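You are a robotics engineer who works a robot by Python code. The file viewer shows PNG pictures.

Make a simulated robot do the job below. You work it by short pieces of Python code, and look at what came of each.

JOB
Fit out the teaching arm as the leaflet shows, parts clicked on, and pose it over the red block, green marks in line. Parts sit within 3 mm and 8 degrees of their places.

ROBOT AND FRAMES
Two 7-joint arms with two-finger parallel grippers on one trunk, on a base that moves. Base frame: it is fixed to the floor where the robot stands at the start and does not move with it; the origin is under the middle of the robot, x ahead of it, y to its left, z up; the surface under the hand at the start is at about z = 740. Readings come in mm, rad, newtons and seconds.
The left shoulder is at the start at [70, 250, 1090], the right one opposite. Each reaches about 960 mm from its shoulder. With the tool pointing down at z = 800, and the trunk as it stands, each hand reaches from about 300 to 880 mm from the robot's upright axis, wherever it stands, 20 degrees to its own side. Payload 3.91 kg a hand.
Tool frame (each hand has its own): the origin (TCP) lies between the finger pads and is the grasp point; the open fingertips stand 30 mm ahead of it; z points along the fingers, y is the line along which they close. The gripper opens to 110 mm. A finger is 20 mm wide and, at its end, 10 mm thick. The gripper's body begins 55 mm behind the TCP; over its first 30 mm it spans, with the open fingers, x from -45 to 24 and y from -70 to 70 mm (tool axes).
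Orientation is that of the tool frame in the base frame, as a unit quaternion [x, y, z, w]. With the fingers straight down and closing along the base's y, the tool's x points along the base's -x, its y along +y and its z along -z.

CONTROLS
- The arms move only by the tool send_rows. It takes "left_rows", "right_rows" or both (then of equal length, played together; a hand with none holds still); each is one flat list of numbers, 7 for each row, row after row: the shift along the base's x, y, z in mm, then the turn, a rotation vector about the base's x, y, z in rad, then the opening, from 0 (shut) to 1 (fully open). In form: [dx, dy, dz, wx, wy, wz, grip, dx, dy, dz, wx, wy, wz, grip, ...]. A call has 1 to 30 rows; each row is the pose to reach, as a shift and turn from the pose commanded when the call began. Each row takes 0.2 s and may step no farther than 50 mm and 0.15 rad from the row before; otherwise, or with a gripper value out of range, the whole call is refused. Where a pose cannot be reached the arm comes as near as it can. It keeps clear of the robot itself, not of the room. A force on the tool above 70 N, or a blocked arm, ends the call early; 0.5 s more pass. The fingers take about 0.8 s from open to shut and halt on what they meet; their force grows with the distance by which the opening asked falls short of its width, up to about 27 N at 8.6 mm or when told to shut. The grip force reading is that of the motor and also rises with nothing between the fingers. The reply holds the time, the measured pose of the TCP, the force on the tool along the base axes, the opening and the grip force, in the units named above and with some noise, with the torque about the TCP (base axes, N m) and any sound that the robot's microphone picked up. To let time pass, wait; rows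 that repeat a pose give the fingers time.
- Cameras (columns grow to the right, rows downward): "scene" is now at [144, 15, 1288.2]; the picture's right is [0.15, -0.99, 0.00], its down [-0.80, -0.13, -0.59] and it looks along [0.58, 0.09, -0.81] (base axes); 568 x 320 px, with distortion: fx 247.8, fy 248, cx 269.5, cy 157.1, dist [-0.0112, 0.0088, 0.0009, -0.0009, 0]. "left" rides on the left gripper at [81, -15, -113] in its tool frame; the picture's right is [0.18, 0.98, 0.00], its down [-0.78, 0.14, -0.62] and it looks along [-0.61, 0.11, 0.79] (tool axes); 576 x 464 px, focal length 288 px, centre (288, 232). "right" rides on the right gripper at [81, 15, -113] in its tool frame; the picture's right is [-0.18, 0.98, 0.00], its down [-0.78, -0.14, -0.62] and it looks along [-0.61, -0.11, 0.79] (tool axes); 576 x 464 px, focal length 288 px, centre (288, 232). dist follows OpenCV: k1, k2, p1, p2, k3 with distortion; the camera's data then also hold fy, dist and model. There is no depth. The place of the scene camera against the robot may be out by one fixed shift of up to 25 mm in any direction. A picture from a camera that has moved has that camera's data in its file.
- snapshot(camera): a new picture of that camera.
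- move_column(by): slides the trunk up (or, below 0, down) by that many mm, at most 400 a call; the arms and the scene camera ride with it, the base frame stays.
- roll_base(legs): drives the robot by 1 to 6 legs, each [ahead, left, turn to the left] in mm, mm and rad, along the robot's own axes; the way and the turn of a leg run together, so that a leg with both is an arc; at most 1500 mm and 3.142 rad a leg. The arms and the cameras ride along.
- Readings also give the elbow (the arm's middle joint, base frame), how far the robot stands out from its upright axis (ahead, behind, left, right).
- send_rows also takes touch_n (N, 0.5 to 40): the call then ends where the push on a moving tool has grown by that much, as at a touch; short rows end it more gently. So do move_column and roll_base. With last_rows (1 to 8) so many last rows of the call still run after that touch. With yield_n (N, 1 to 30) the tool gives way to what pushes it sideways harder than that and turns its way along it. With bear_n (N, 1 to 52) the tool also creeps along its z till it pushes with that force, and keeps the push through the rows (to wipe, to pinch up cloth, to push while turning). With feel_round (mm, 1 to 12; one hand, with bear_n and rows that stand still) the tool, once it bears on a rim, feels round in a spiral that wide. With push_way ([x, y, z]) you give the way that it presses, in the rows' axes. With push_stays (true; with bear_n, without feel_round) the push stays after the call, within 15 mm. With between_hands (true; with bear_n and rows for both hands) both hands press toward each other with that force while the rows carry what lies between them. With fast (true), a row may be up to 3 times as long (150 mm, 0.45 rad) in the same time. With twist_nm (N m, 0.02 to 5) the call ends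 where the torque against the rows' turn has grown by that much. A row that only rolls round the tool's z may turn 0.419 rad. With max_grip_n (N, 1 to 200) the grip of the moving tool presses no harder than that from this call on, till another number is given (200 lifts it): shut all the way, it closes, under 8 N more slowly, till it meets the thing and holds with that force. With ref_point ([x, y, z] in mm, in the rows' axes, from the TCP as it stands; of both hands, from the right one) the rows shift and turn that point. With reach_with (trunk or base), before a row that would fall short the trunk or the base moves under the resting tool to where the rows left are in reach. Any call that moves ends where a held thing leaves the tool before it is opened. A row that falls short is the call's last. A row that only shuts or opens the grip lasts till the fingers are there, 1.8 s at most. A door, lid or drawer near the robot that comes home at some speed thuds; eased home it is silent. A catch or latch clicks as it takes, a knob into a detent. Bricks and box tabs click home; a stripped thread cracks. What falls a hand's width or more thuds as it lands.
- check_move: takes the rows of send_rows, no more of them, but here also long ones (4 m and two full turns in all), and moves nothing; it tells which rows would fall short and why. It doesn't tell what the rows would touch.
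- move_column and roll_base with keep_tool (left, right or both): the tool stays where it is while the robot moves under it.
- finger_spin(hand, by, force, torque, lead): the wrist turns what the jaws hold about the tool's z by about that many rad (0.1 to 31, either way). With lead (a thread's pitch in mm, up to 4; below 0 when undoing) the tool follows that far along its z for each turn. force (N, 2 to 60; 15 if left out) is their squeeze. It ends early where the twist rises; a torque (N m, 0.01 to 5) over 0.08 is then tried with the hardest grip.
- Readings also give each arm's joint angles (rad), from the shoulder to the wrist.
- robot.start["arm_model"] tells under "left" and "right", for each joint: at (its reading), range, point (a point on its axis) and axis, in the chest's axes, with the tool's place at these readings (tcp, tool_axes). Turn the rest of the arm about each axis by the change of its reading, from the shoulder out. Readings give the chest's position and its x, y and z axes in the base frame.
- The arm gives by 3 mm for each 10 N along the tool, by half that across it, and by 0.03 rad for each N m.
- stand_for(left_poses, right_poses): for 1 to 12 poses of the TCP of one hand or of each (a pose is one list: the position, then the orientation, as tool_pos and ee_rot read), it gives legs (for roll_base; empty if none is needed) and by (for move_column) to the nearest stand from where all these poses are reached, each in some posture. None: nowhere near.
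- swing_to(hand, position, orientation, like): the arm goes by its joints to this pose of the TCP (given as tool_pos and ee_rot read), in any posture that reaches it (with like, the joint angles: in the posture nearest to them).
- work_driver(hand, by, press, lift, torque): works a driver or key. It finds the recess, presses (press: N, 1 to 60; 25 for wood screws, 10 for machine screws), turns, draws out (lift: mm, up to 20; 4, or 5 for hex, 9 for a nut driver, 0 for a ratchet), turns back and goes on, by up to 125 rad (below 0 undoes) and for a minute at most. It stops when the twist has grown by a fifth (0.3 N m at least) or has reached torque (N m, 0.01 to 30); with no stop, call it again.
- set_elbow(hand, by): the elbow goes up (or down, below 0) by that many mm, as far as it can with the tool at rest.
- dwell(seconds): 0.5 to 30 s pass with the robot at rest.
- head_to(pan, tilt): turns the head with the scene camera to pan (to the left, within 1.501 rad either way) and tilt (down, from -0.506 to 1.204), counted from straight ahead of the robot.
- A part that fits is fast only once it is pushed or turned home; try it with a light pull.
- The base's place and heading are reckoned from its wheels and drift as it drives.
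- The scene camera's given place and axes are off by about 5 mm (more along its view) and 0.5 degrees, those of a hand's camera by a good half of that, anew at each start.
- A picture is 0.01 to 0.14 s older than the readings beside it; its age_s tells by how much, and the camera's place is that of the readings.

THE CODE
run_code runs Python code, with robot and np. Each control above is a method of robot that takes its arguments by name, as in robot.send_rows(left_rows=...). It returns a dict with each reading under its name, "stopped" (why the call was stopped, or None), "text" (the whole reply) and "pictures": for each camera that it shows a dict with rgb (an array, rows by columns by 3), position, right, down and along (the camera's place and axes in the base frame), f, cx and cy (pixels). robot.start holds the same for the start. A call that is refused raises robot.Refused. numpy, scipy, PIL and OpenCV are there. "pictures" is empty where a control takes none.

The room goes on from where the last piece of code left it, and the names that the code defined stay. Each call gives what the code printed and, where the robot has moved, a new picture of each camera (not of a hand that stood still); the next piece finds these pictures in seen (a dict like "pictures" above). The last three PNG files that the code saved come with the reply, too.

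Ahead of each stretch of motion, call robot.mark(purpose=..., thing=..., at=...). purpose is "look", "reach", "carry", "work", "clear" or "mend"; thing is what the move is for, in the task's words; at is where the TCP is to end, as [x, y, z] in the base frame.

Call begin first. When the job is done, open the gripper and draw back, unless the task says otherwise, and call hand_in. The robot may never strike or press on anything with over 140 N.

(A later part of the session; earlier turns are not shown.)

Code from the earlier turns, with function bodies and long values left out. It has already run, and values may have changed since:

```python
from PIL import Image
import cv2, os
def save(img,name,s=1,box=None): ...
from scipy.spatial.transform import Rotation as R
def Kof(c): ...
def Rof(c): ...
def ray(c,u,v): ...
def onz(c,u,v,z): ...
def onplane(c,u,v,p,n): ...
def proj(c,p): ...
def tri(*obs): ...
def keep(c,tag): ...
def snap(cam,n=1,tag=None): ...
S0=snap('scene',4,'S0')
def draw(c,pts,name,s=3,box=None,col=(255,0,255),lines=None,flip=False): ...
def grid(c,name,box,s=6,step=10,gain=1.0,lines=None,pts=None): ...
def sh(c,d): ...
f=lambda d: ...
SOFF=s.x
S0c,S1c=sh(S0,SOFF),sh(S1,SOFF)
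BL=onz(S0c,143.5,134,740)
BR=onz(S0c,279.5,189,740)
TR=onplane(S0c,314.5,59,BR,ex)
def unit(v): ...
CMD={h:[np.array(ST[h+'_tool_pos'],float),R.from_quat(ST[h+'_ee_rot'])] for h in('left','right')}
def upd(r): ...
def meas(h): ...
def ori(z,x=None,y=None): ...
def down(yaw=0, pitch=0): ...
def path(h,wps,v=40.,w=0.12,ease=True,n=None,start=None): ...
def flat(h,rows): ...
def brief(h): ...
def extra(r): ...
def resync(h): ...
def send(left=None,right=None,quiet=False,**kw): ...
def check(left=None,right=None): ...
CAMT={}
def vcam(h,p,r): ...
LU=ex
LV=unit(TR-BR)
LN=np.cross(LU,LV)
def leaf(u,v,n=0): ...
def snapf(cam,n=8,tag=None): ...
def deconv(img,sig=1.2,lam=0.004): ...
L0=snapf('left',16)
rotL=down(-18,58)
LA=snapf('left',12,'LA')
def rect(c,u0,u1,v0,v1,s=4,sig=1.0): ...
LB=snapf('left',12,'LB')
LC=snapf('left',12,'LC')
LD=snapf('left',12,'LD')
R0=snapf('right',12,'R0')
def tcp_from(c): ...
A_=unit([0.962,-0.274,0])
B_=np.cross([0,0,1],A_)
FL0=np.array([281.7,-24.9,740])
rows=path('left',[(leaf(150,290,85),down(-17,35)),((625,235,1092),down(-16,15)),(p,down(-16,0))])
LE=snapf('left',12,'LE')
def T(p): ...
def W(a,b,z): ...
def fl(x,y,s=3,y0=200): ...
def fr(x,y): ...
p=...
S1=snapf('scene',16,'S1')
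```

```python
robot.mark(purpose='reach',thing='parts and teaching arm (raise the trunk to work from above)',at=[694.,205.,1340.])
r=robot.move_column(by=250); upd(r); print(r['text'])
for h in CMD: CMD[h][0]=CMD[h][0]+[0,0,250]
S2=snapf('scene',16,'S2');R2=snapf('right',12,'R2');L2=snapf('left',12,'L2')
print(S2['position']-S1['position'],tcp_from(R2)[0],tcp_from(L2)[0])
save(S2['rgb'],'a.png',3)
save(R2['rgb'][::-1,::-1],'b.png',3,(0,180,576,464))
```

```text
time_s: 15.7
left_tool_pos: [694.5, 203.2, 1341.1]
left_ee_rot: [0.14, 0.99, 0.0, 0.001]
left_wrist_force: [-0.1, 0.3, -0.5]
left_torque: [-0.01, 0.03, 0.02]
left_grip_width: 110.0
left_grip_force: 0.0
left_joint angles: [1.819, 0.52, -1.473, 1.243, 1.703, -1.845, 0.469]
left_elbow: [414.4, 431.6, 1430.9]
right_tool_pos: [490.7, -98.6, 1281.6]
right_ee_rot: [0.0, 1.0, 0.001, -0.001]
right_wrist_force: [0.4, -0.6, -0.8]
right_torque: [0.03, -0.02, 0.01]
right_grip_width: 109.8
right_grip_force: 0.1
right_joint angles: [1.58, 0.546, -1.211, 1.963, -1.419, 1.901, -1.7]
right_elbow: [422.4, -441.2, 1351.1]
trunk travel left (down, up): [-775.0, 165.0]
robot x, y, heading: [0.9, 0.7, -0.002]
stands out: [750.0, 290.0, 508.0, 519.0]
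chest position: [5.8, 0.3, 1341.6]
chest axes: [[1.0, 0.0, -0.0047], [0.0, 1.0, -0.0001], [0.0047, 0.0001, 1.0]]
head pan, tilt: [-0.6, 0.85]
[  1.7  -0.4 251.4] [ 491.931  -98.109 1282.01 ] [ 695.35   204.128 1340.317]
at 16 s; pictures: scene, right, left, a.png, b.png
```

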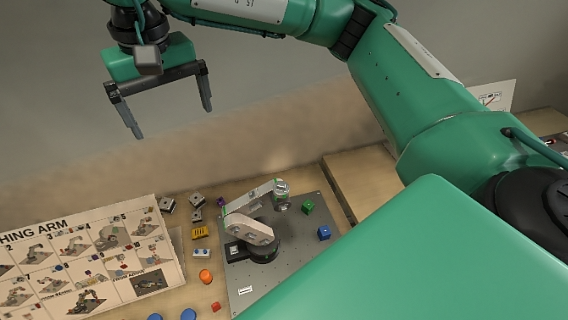

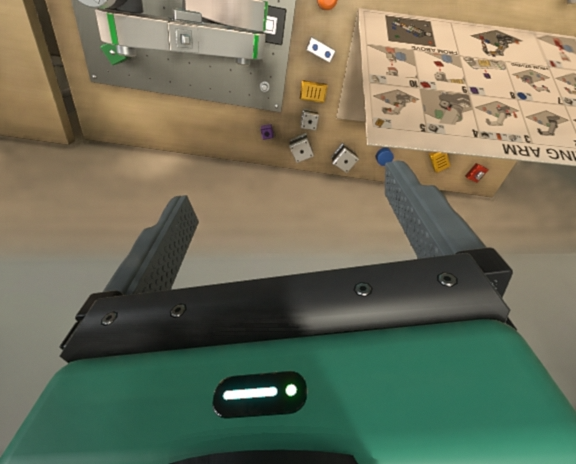

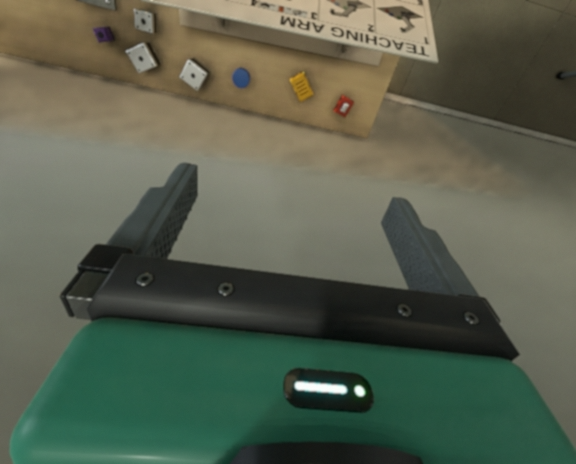

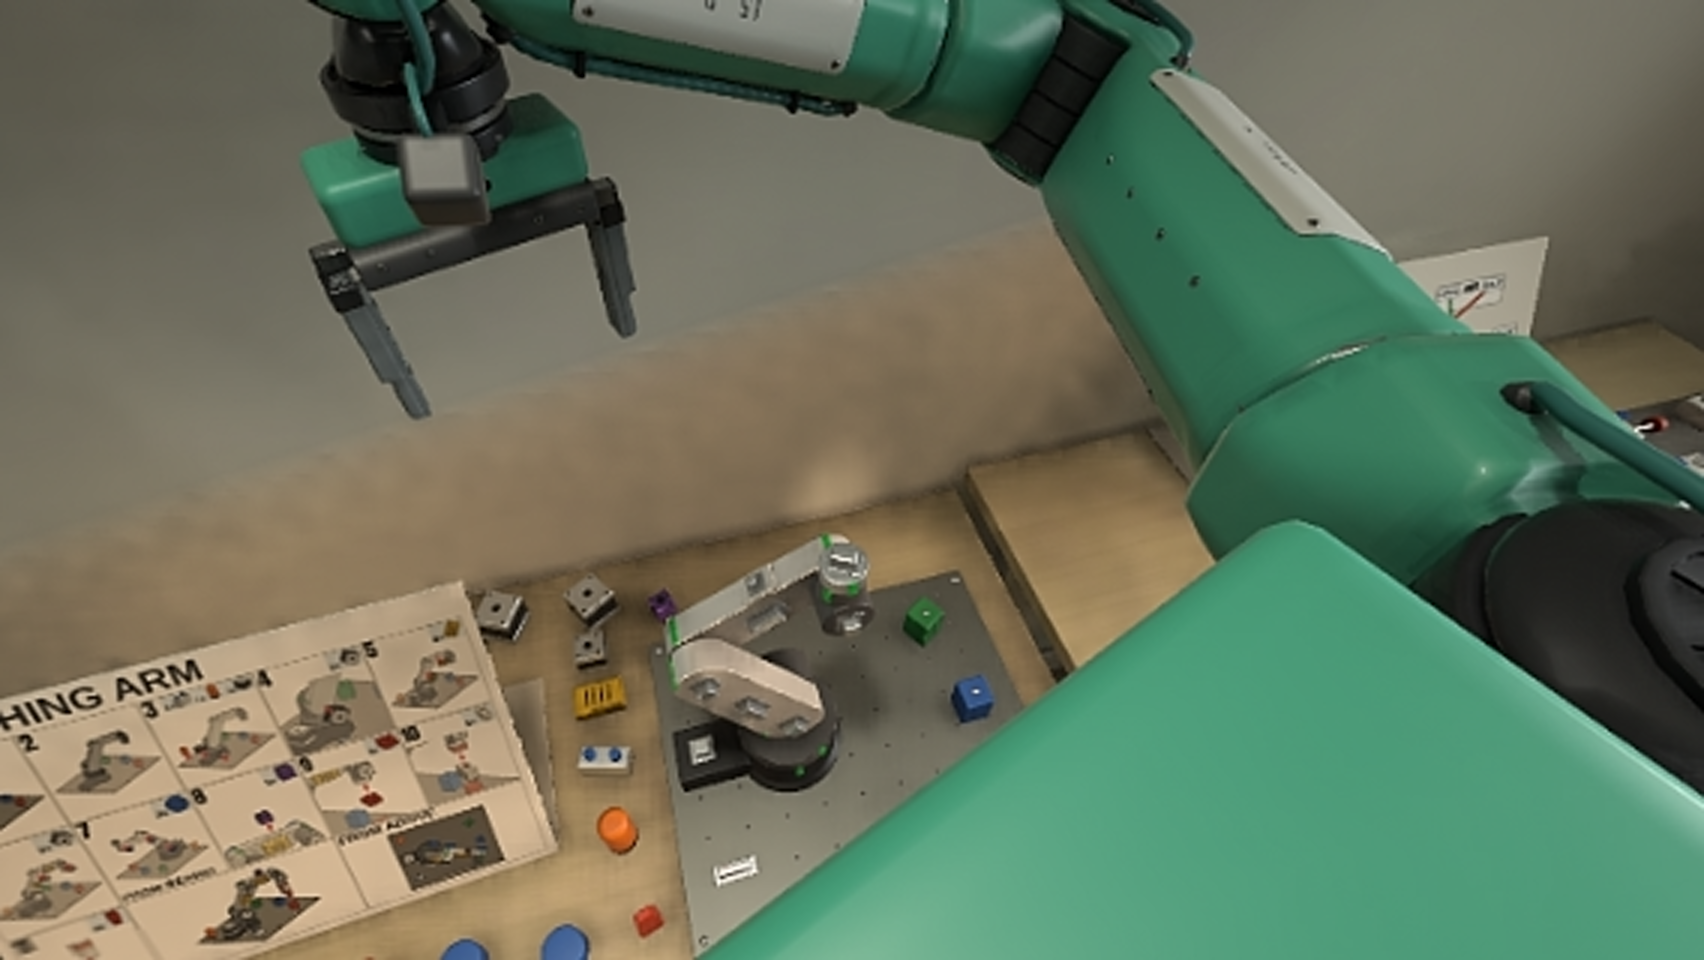

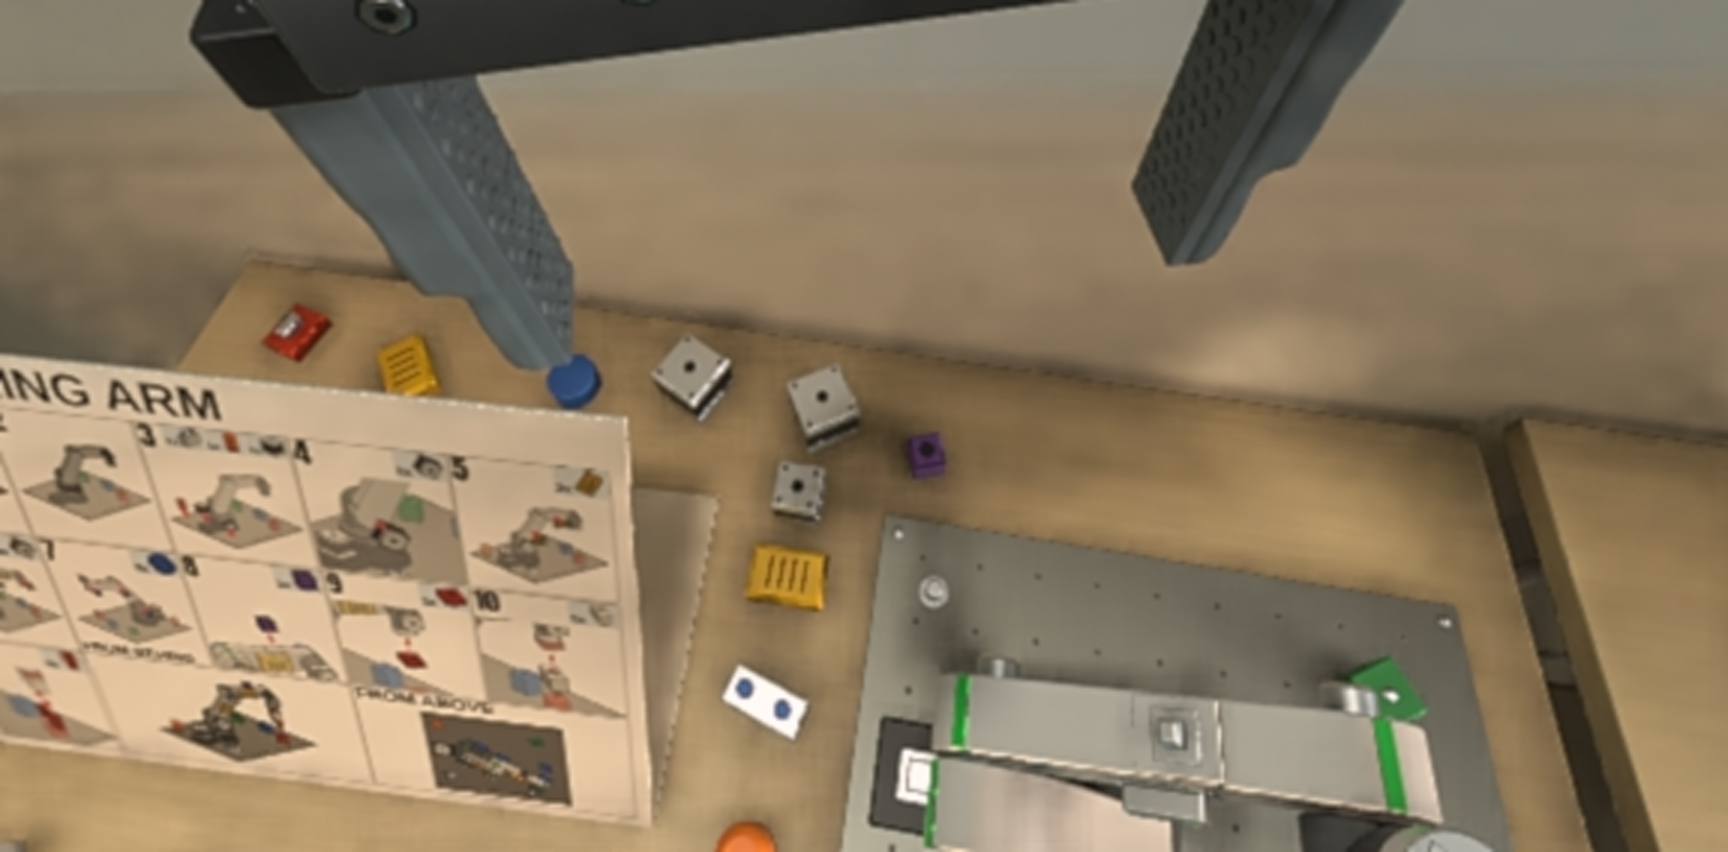

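```python
S0['cam']='scene';S0['flt']=S0['rgb'].astype(np.float32)
V=dict(S0=S0,S1=S1,S2=S2,R0=R0,R2=R2,L0=L0,LA=LA,LB=LB,LC=LC,LD=LD,LE=LE,L2=L2)
for k,c in V.items(): c['stance']=0
CAL=dict(scene=np.zeros(6),left=np.zeros(6),right=np.zeros(6),soff=SOFF.copy(),stance={0:np.zeros(3)},view={})
def cor(c,cal=None,name=None):
    cal=cal or CAL; c2=dict(c); d=cal[c['cam']].copy()
    if name in cal['view']: d=d+cal['view'][name]
    M=Rof(c); p=np.array(c['position'],float)+M@d[:3]; M=M@R.from_rotvec(d[3:]).as_matrix()
    if c['cam']=='scene':
        p=p+R.from_euler('z',c.get('heading',0)).apply(cal['soff'])
    s=cal['stance'][c.get('stance',0)]
    if np.any(s):
        Z=R.from_euler('z',s[2]).as_matrix(); o=np.array([450,-100,0]); p=Z@(p-o)+o+[s[0],s[1],0]; M=Z@M
    c2.update(position=p,right=M[:,0],down=M[:,1],along=M[:,2]); return c2
def C(n): return cor(V[n],name=n)
def gray(c):
    im=deconv(c['flt'],1.0,.003) if c['cam']=='left' else c['rgb']
    return cv2.cvtColor(im,cv2.COLOR_RGB2GRAY).astype(np.float32)
def rectg(c,O,U,Vv,u0,u1,v0,v1,s,img=None):
    uu,vv=np.meshgrid(np.arange(u0,u1,1/s),np.arange(v1,v0,-1/s))
    Pw=O+uu[...,None]*U+vv[...,None]*Vv
    q=proj(c,Pw.reshape(-1,3)).reshape(uu.shape+(2,)).astype(np.float32)
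    dep=(Pw-c['position'])@c['along']; q[dep<10]=-99
    return cv2.remap(gray(c) if img is None else img,q[...,0],q[...,1],cv2.INTER_CUBIC,borderValue=0),q
RL={n:rectg(C(n),BL,LU,LV,-20,440,-20,320,2) for n in V}
ims=[np.clip(RL[n][0],0,255).astype(np.uint8)[::2,::2] for n in V]
Image.fromarray(np.vstack([np.hstack(ims[i:i+4]) for i in(0,4,8)])).save('a.png')
```

```text
at 16 s; pictures: a.png
```

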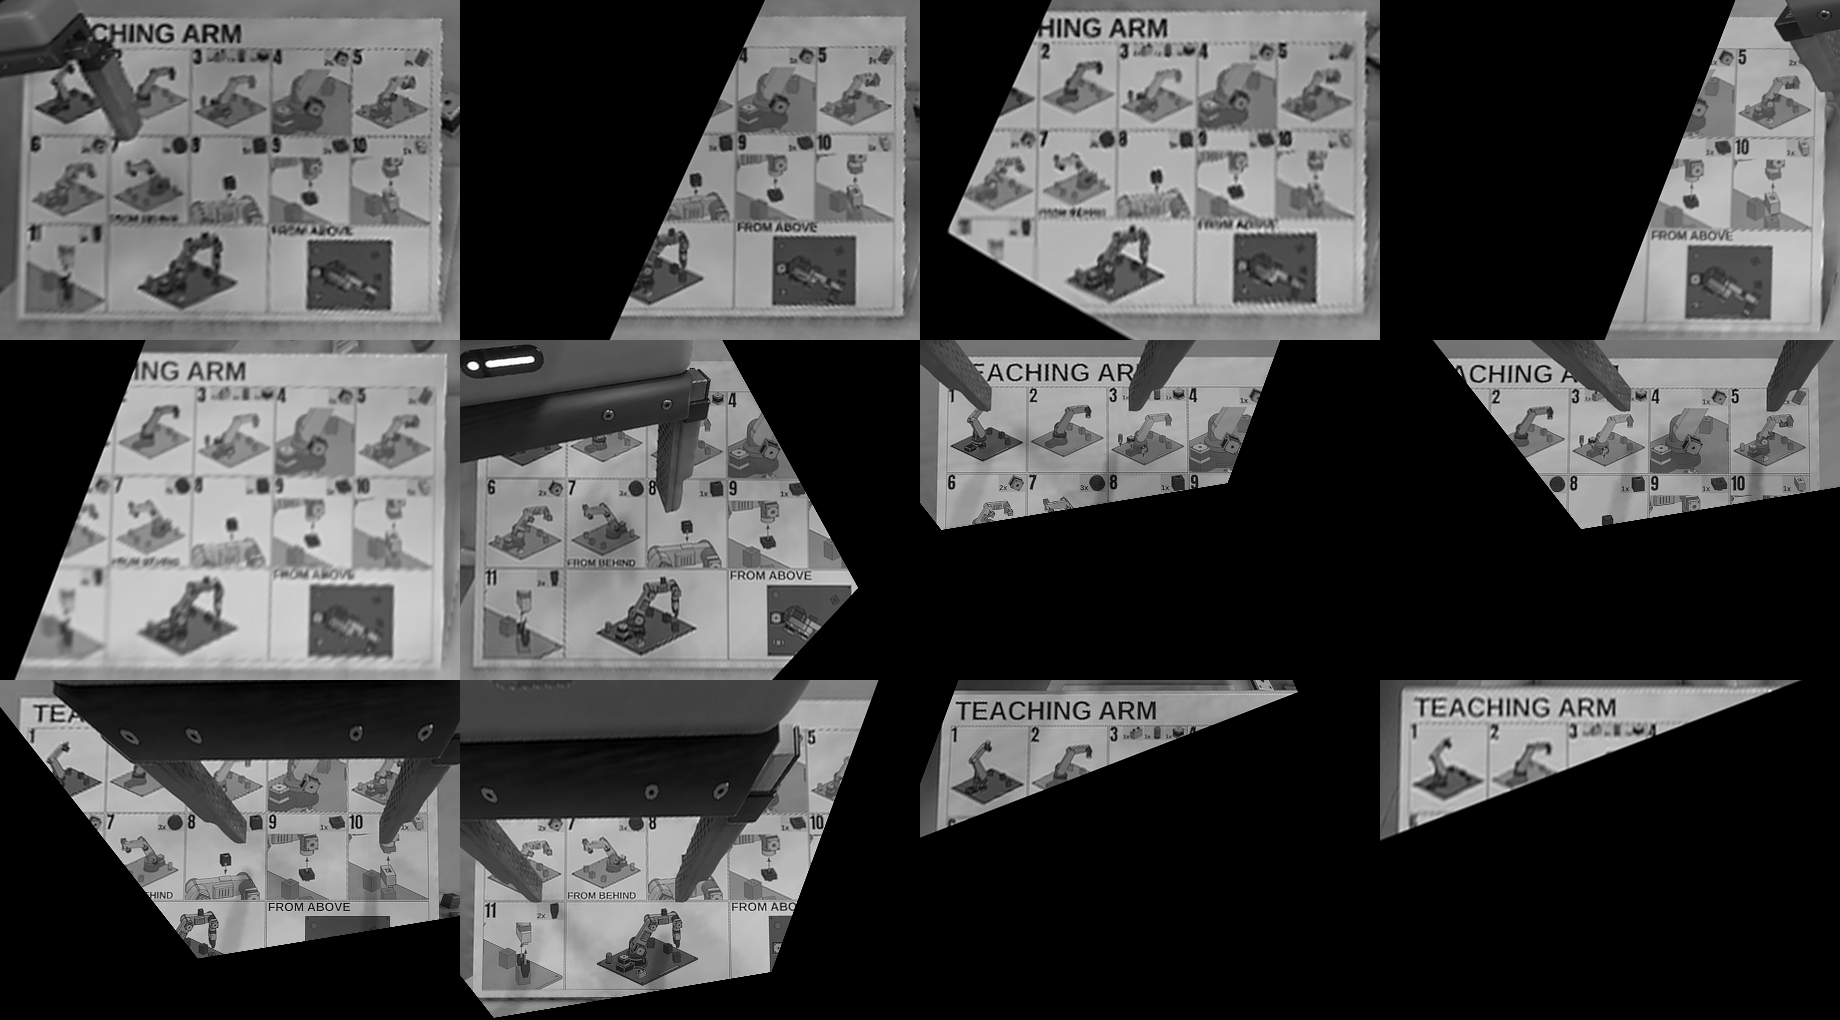

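```python
OBS={}  # point name -> {view:(u,v,sigma)}
def addo(pt,view,u,v,s=0.6): OBS.setdefault(pt,{})[view]=(float(u),float(v),s)
def subpix(m):
    y,x=np.unravel_index(np.argmax(m),m.shape)
    if not(0<y<m.shape[0]-1 and 0<x<m.shape[1]-1): return None
    dx=(m[y,x-1]-m[y,x+1])/(2*(m[y,x-1]-2*m[y,x]+m[y,x+1])); dy=(m[y-1,x]-m[y+1,x])/(2*(m[y-1,x]-2*m[y,x]+m[y+1,x]))
    return x+dx,y+dy,m[y,x]
def leafmatch(names,refs=('S0','R2','L0','LA','LD'),thr=0.88):
    for n in names:
        if n not in RL: RL[n]=rectg(C(n),BL,LU,LV,-20,440,-20,320,2)
    B={n:cv2.GaussianBlur(RL[n][0],(0,0),2.0 if n[0]=='S' or n in('R2','L2') else 3.2) for n in set(names)|set(refs)}
    for ref in refs:
        pts=cv2.goodFeaturesToTrack(B[ref][60:620,60:860],60,0.08,36,blockSize=15)[:,0]+60
        for i,(x,y) in enumerate(pts.astype(int)):
            h=26;m=28
            if x<h+m or y<h+m or x>920-h-m-1 or y>680-h-m-1: continue
            if RL[ref][0][y-h:y+h+1,x-h:x+h+1].min()<=1: continue
            tp=B[ref][y-h:y+h+1,x-h:x+h+1]; got={}
            for n in names:
                if n==ref: continue
                r=subpix(cv2.matchTemplate(B[n][y-h-m:y+h+m+1,x-h-m:x+h+m+1],tp,cv2.TM_CCOEFF_NORMED))
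                if r and r[2]>thr:
                    X,Y=x-m+r[0],y-m+r[1]
                    if RL[n][0][int(Y)-h:int(Y)+h,int(X)-h:int(X)+h].min()<=1: continue
                    got[n]=cv2.getRectSubPix(RL[n][1][...,0],(1,1),(X,Y))[0,0],cv2.getRectSubPix(RL[n][1][...,1],(1,1),(X,Y))[0,0]
            if len(got)>=2:
                nm=f'lf_{ref}_{i}'; addo(nm,ref,*RL[ref][1][y,x],.5)
                for n,q in got.items(): addo(nm,n,*q,.5)
leafmatch(list(V))
print(len(OBS),{n:sum(n in o for o in OBS.values()) for n in V})
grid(R2,'a.png',(70,0,400,175),5)
grid(S2,'b.png',(150,170,350,320),7)
grid(R0,'c.png',(180,0,410,250),5)
```

```text
176 {'S0': 169, 'S1': 69, 'S2': 158, 'R0': 41, 'R2': 162, 'L0': 113, 'LA': 39, 'LB': 34, 'LC': 45, 'LD': 87, 'LE': 10, 'L2': 18}
at 16 s; pictures: a.png, b.png, c.png
```

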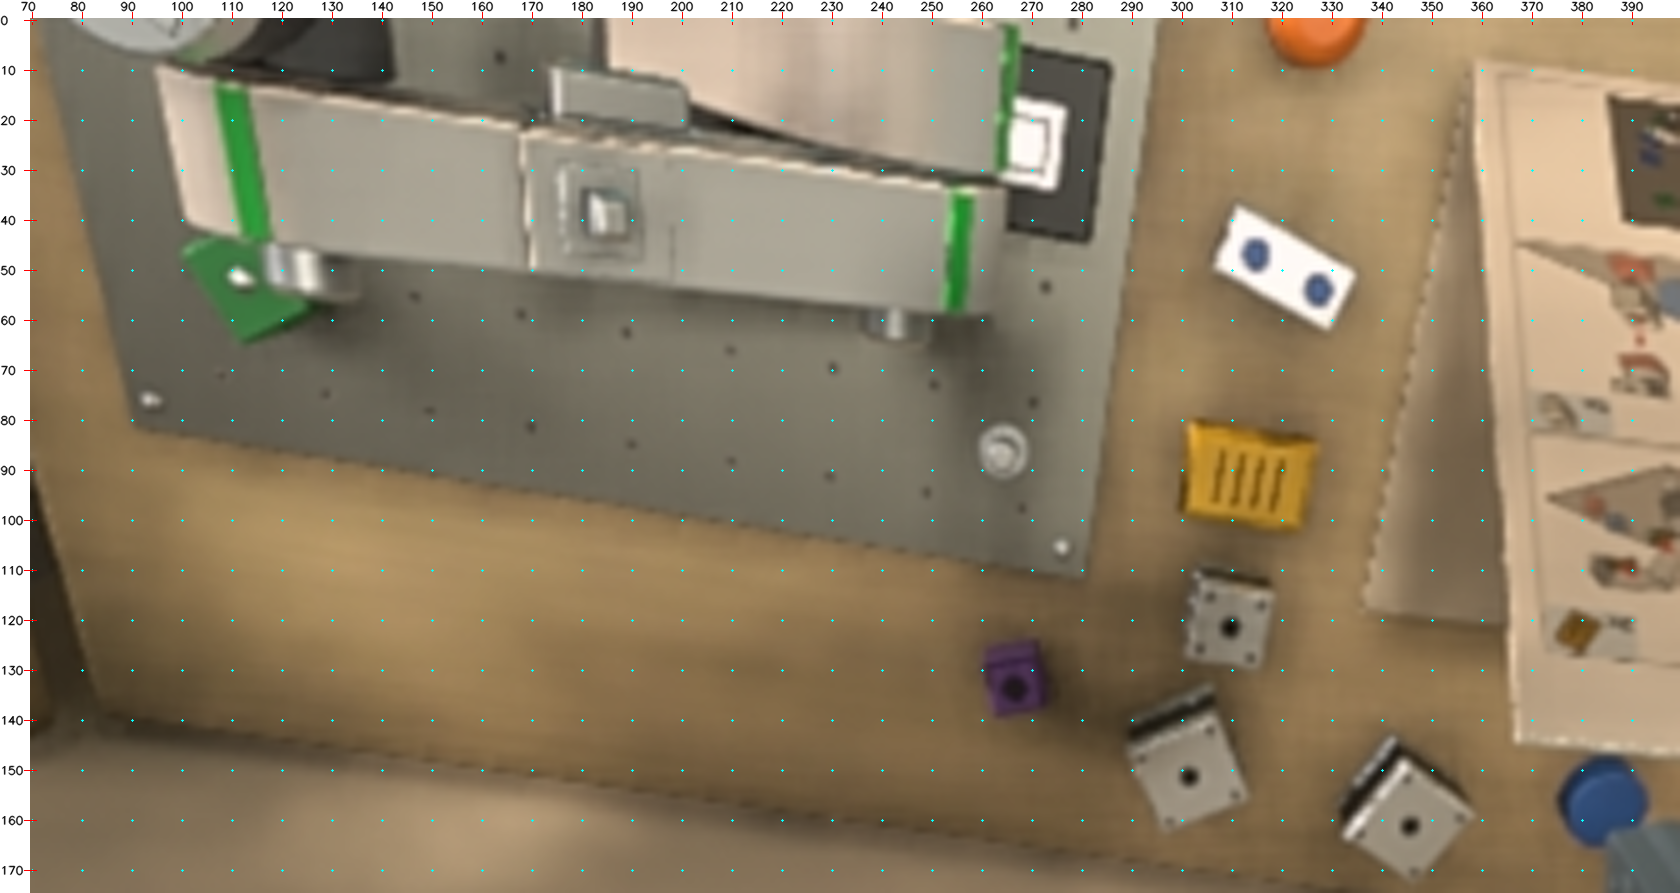

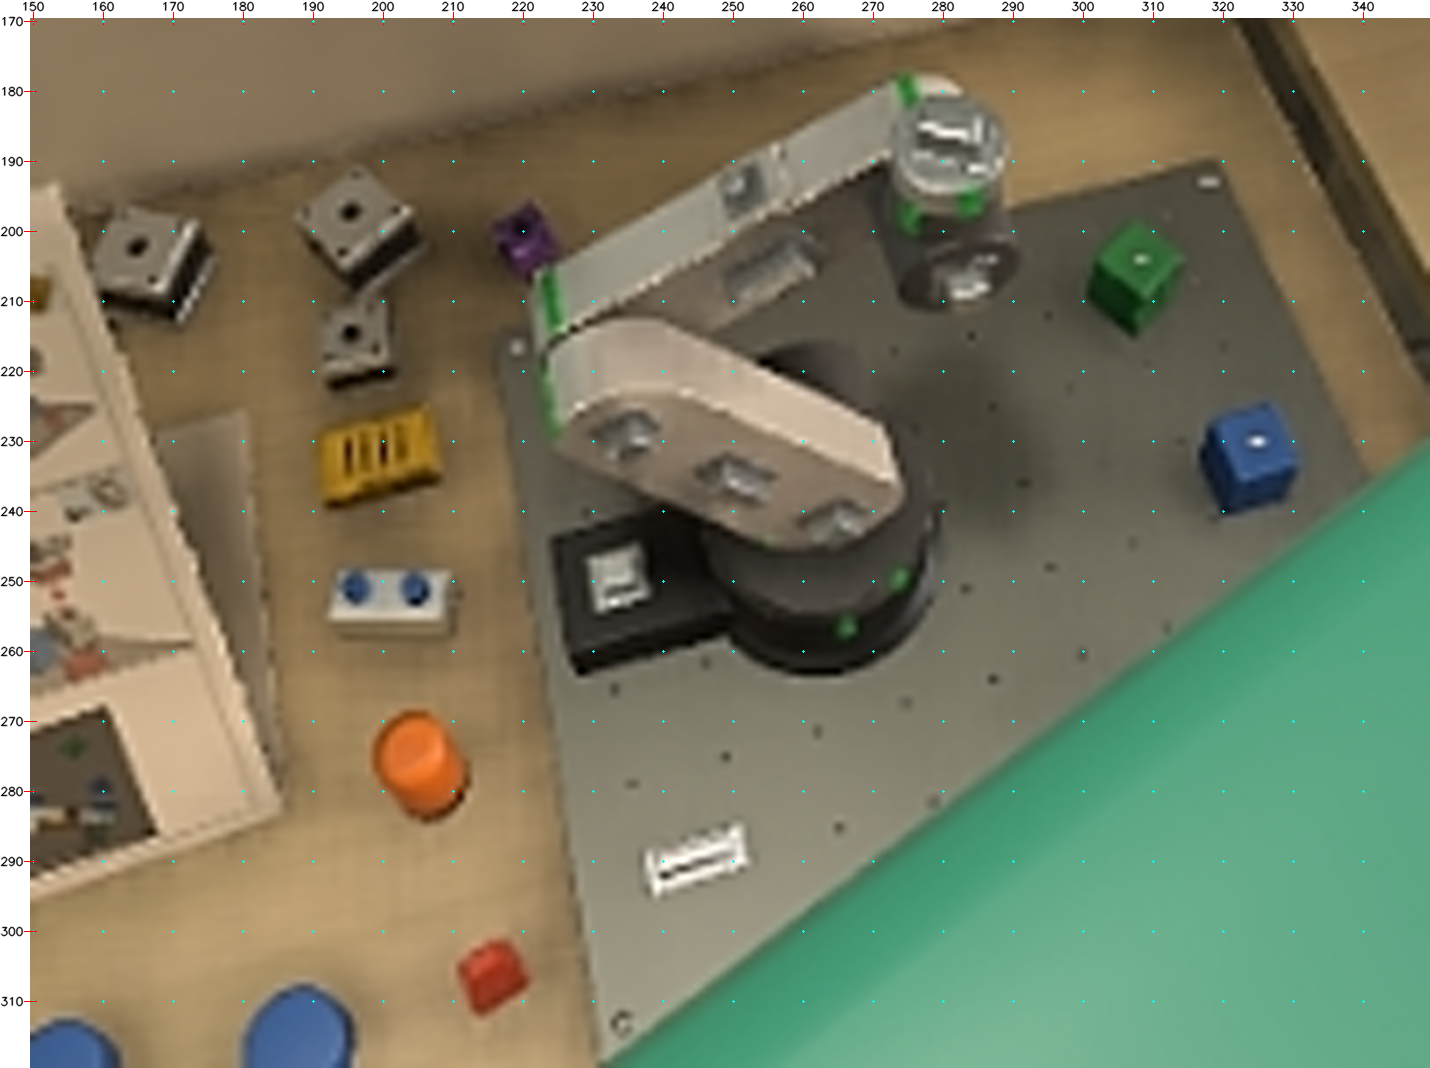

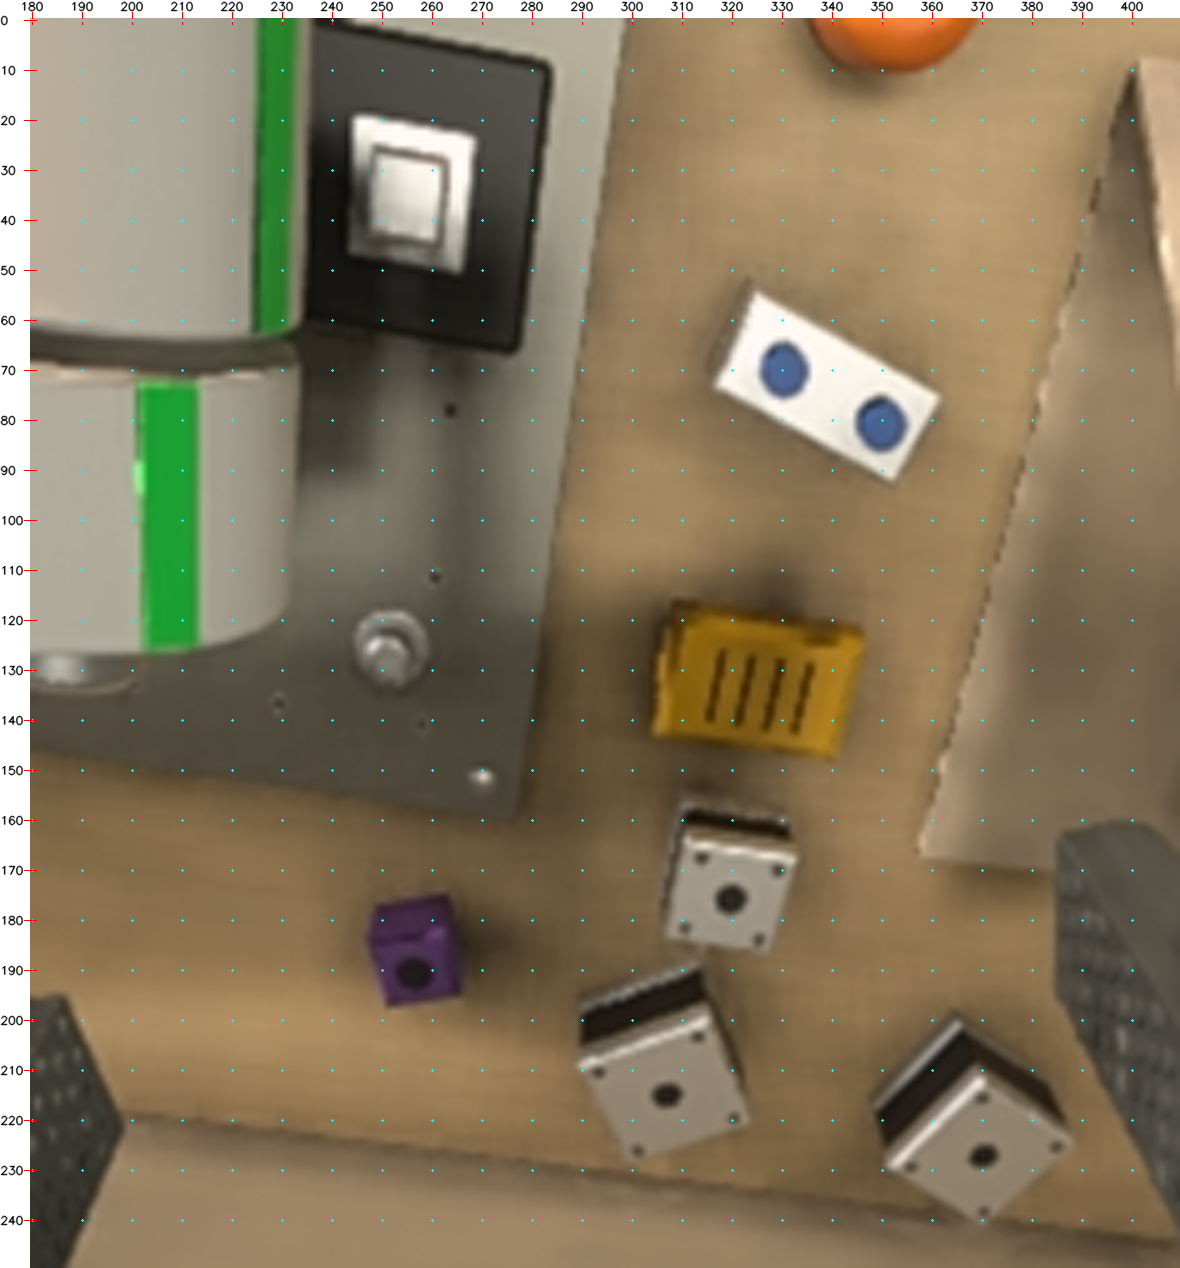

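```python
grid(S0,'a.png',(290,90,568,320),6)
grid(dict(LE,rgb=deconv(LE['flt'],1.0,.003)),'b.png',(0,0,260,150),6)
grid(dict(L2,rgb=deconv(L2['flt'],1.0,.003)),'c.png',(70,0,370,130),6)
```

```text
at 16 s; pictures: a.png, b.png, c.png
```

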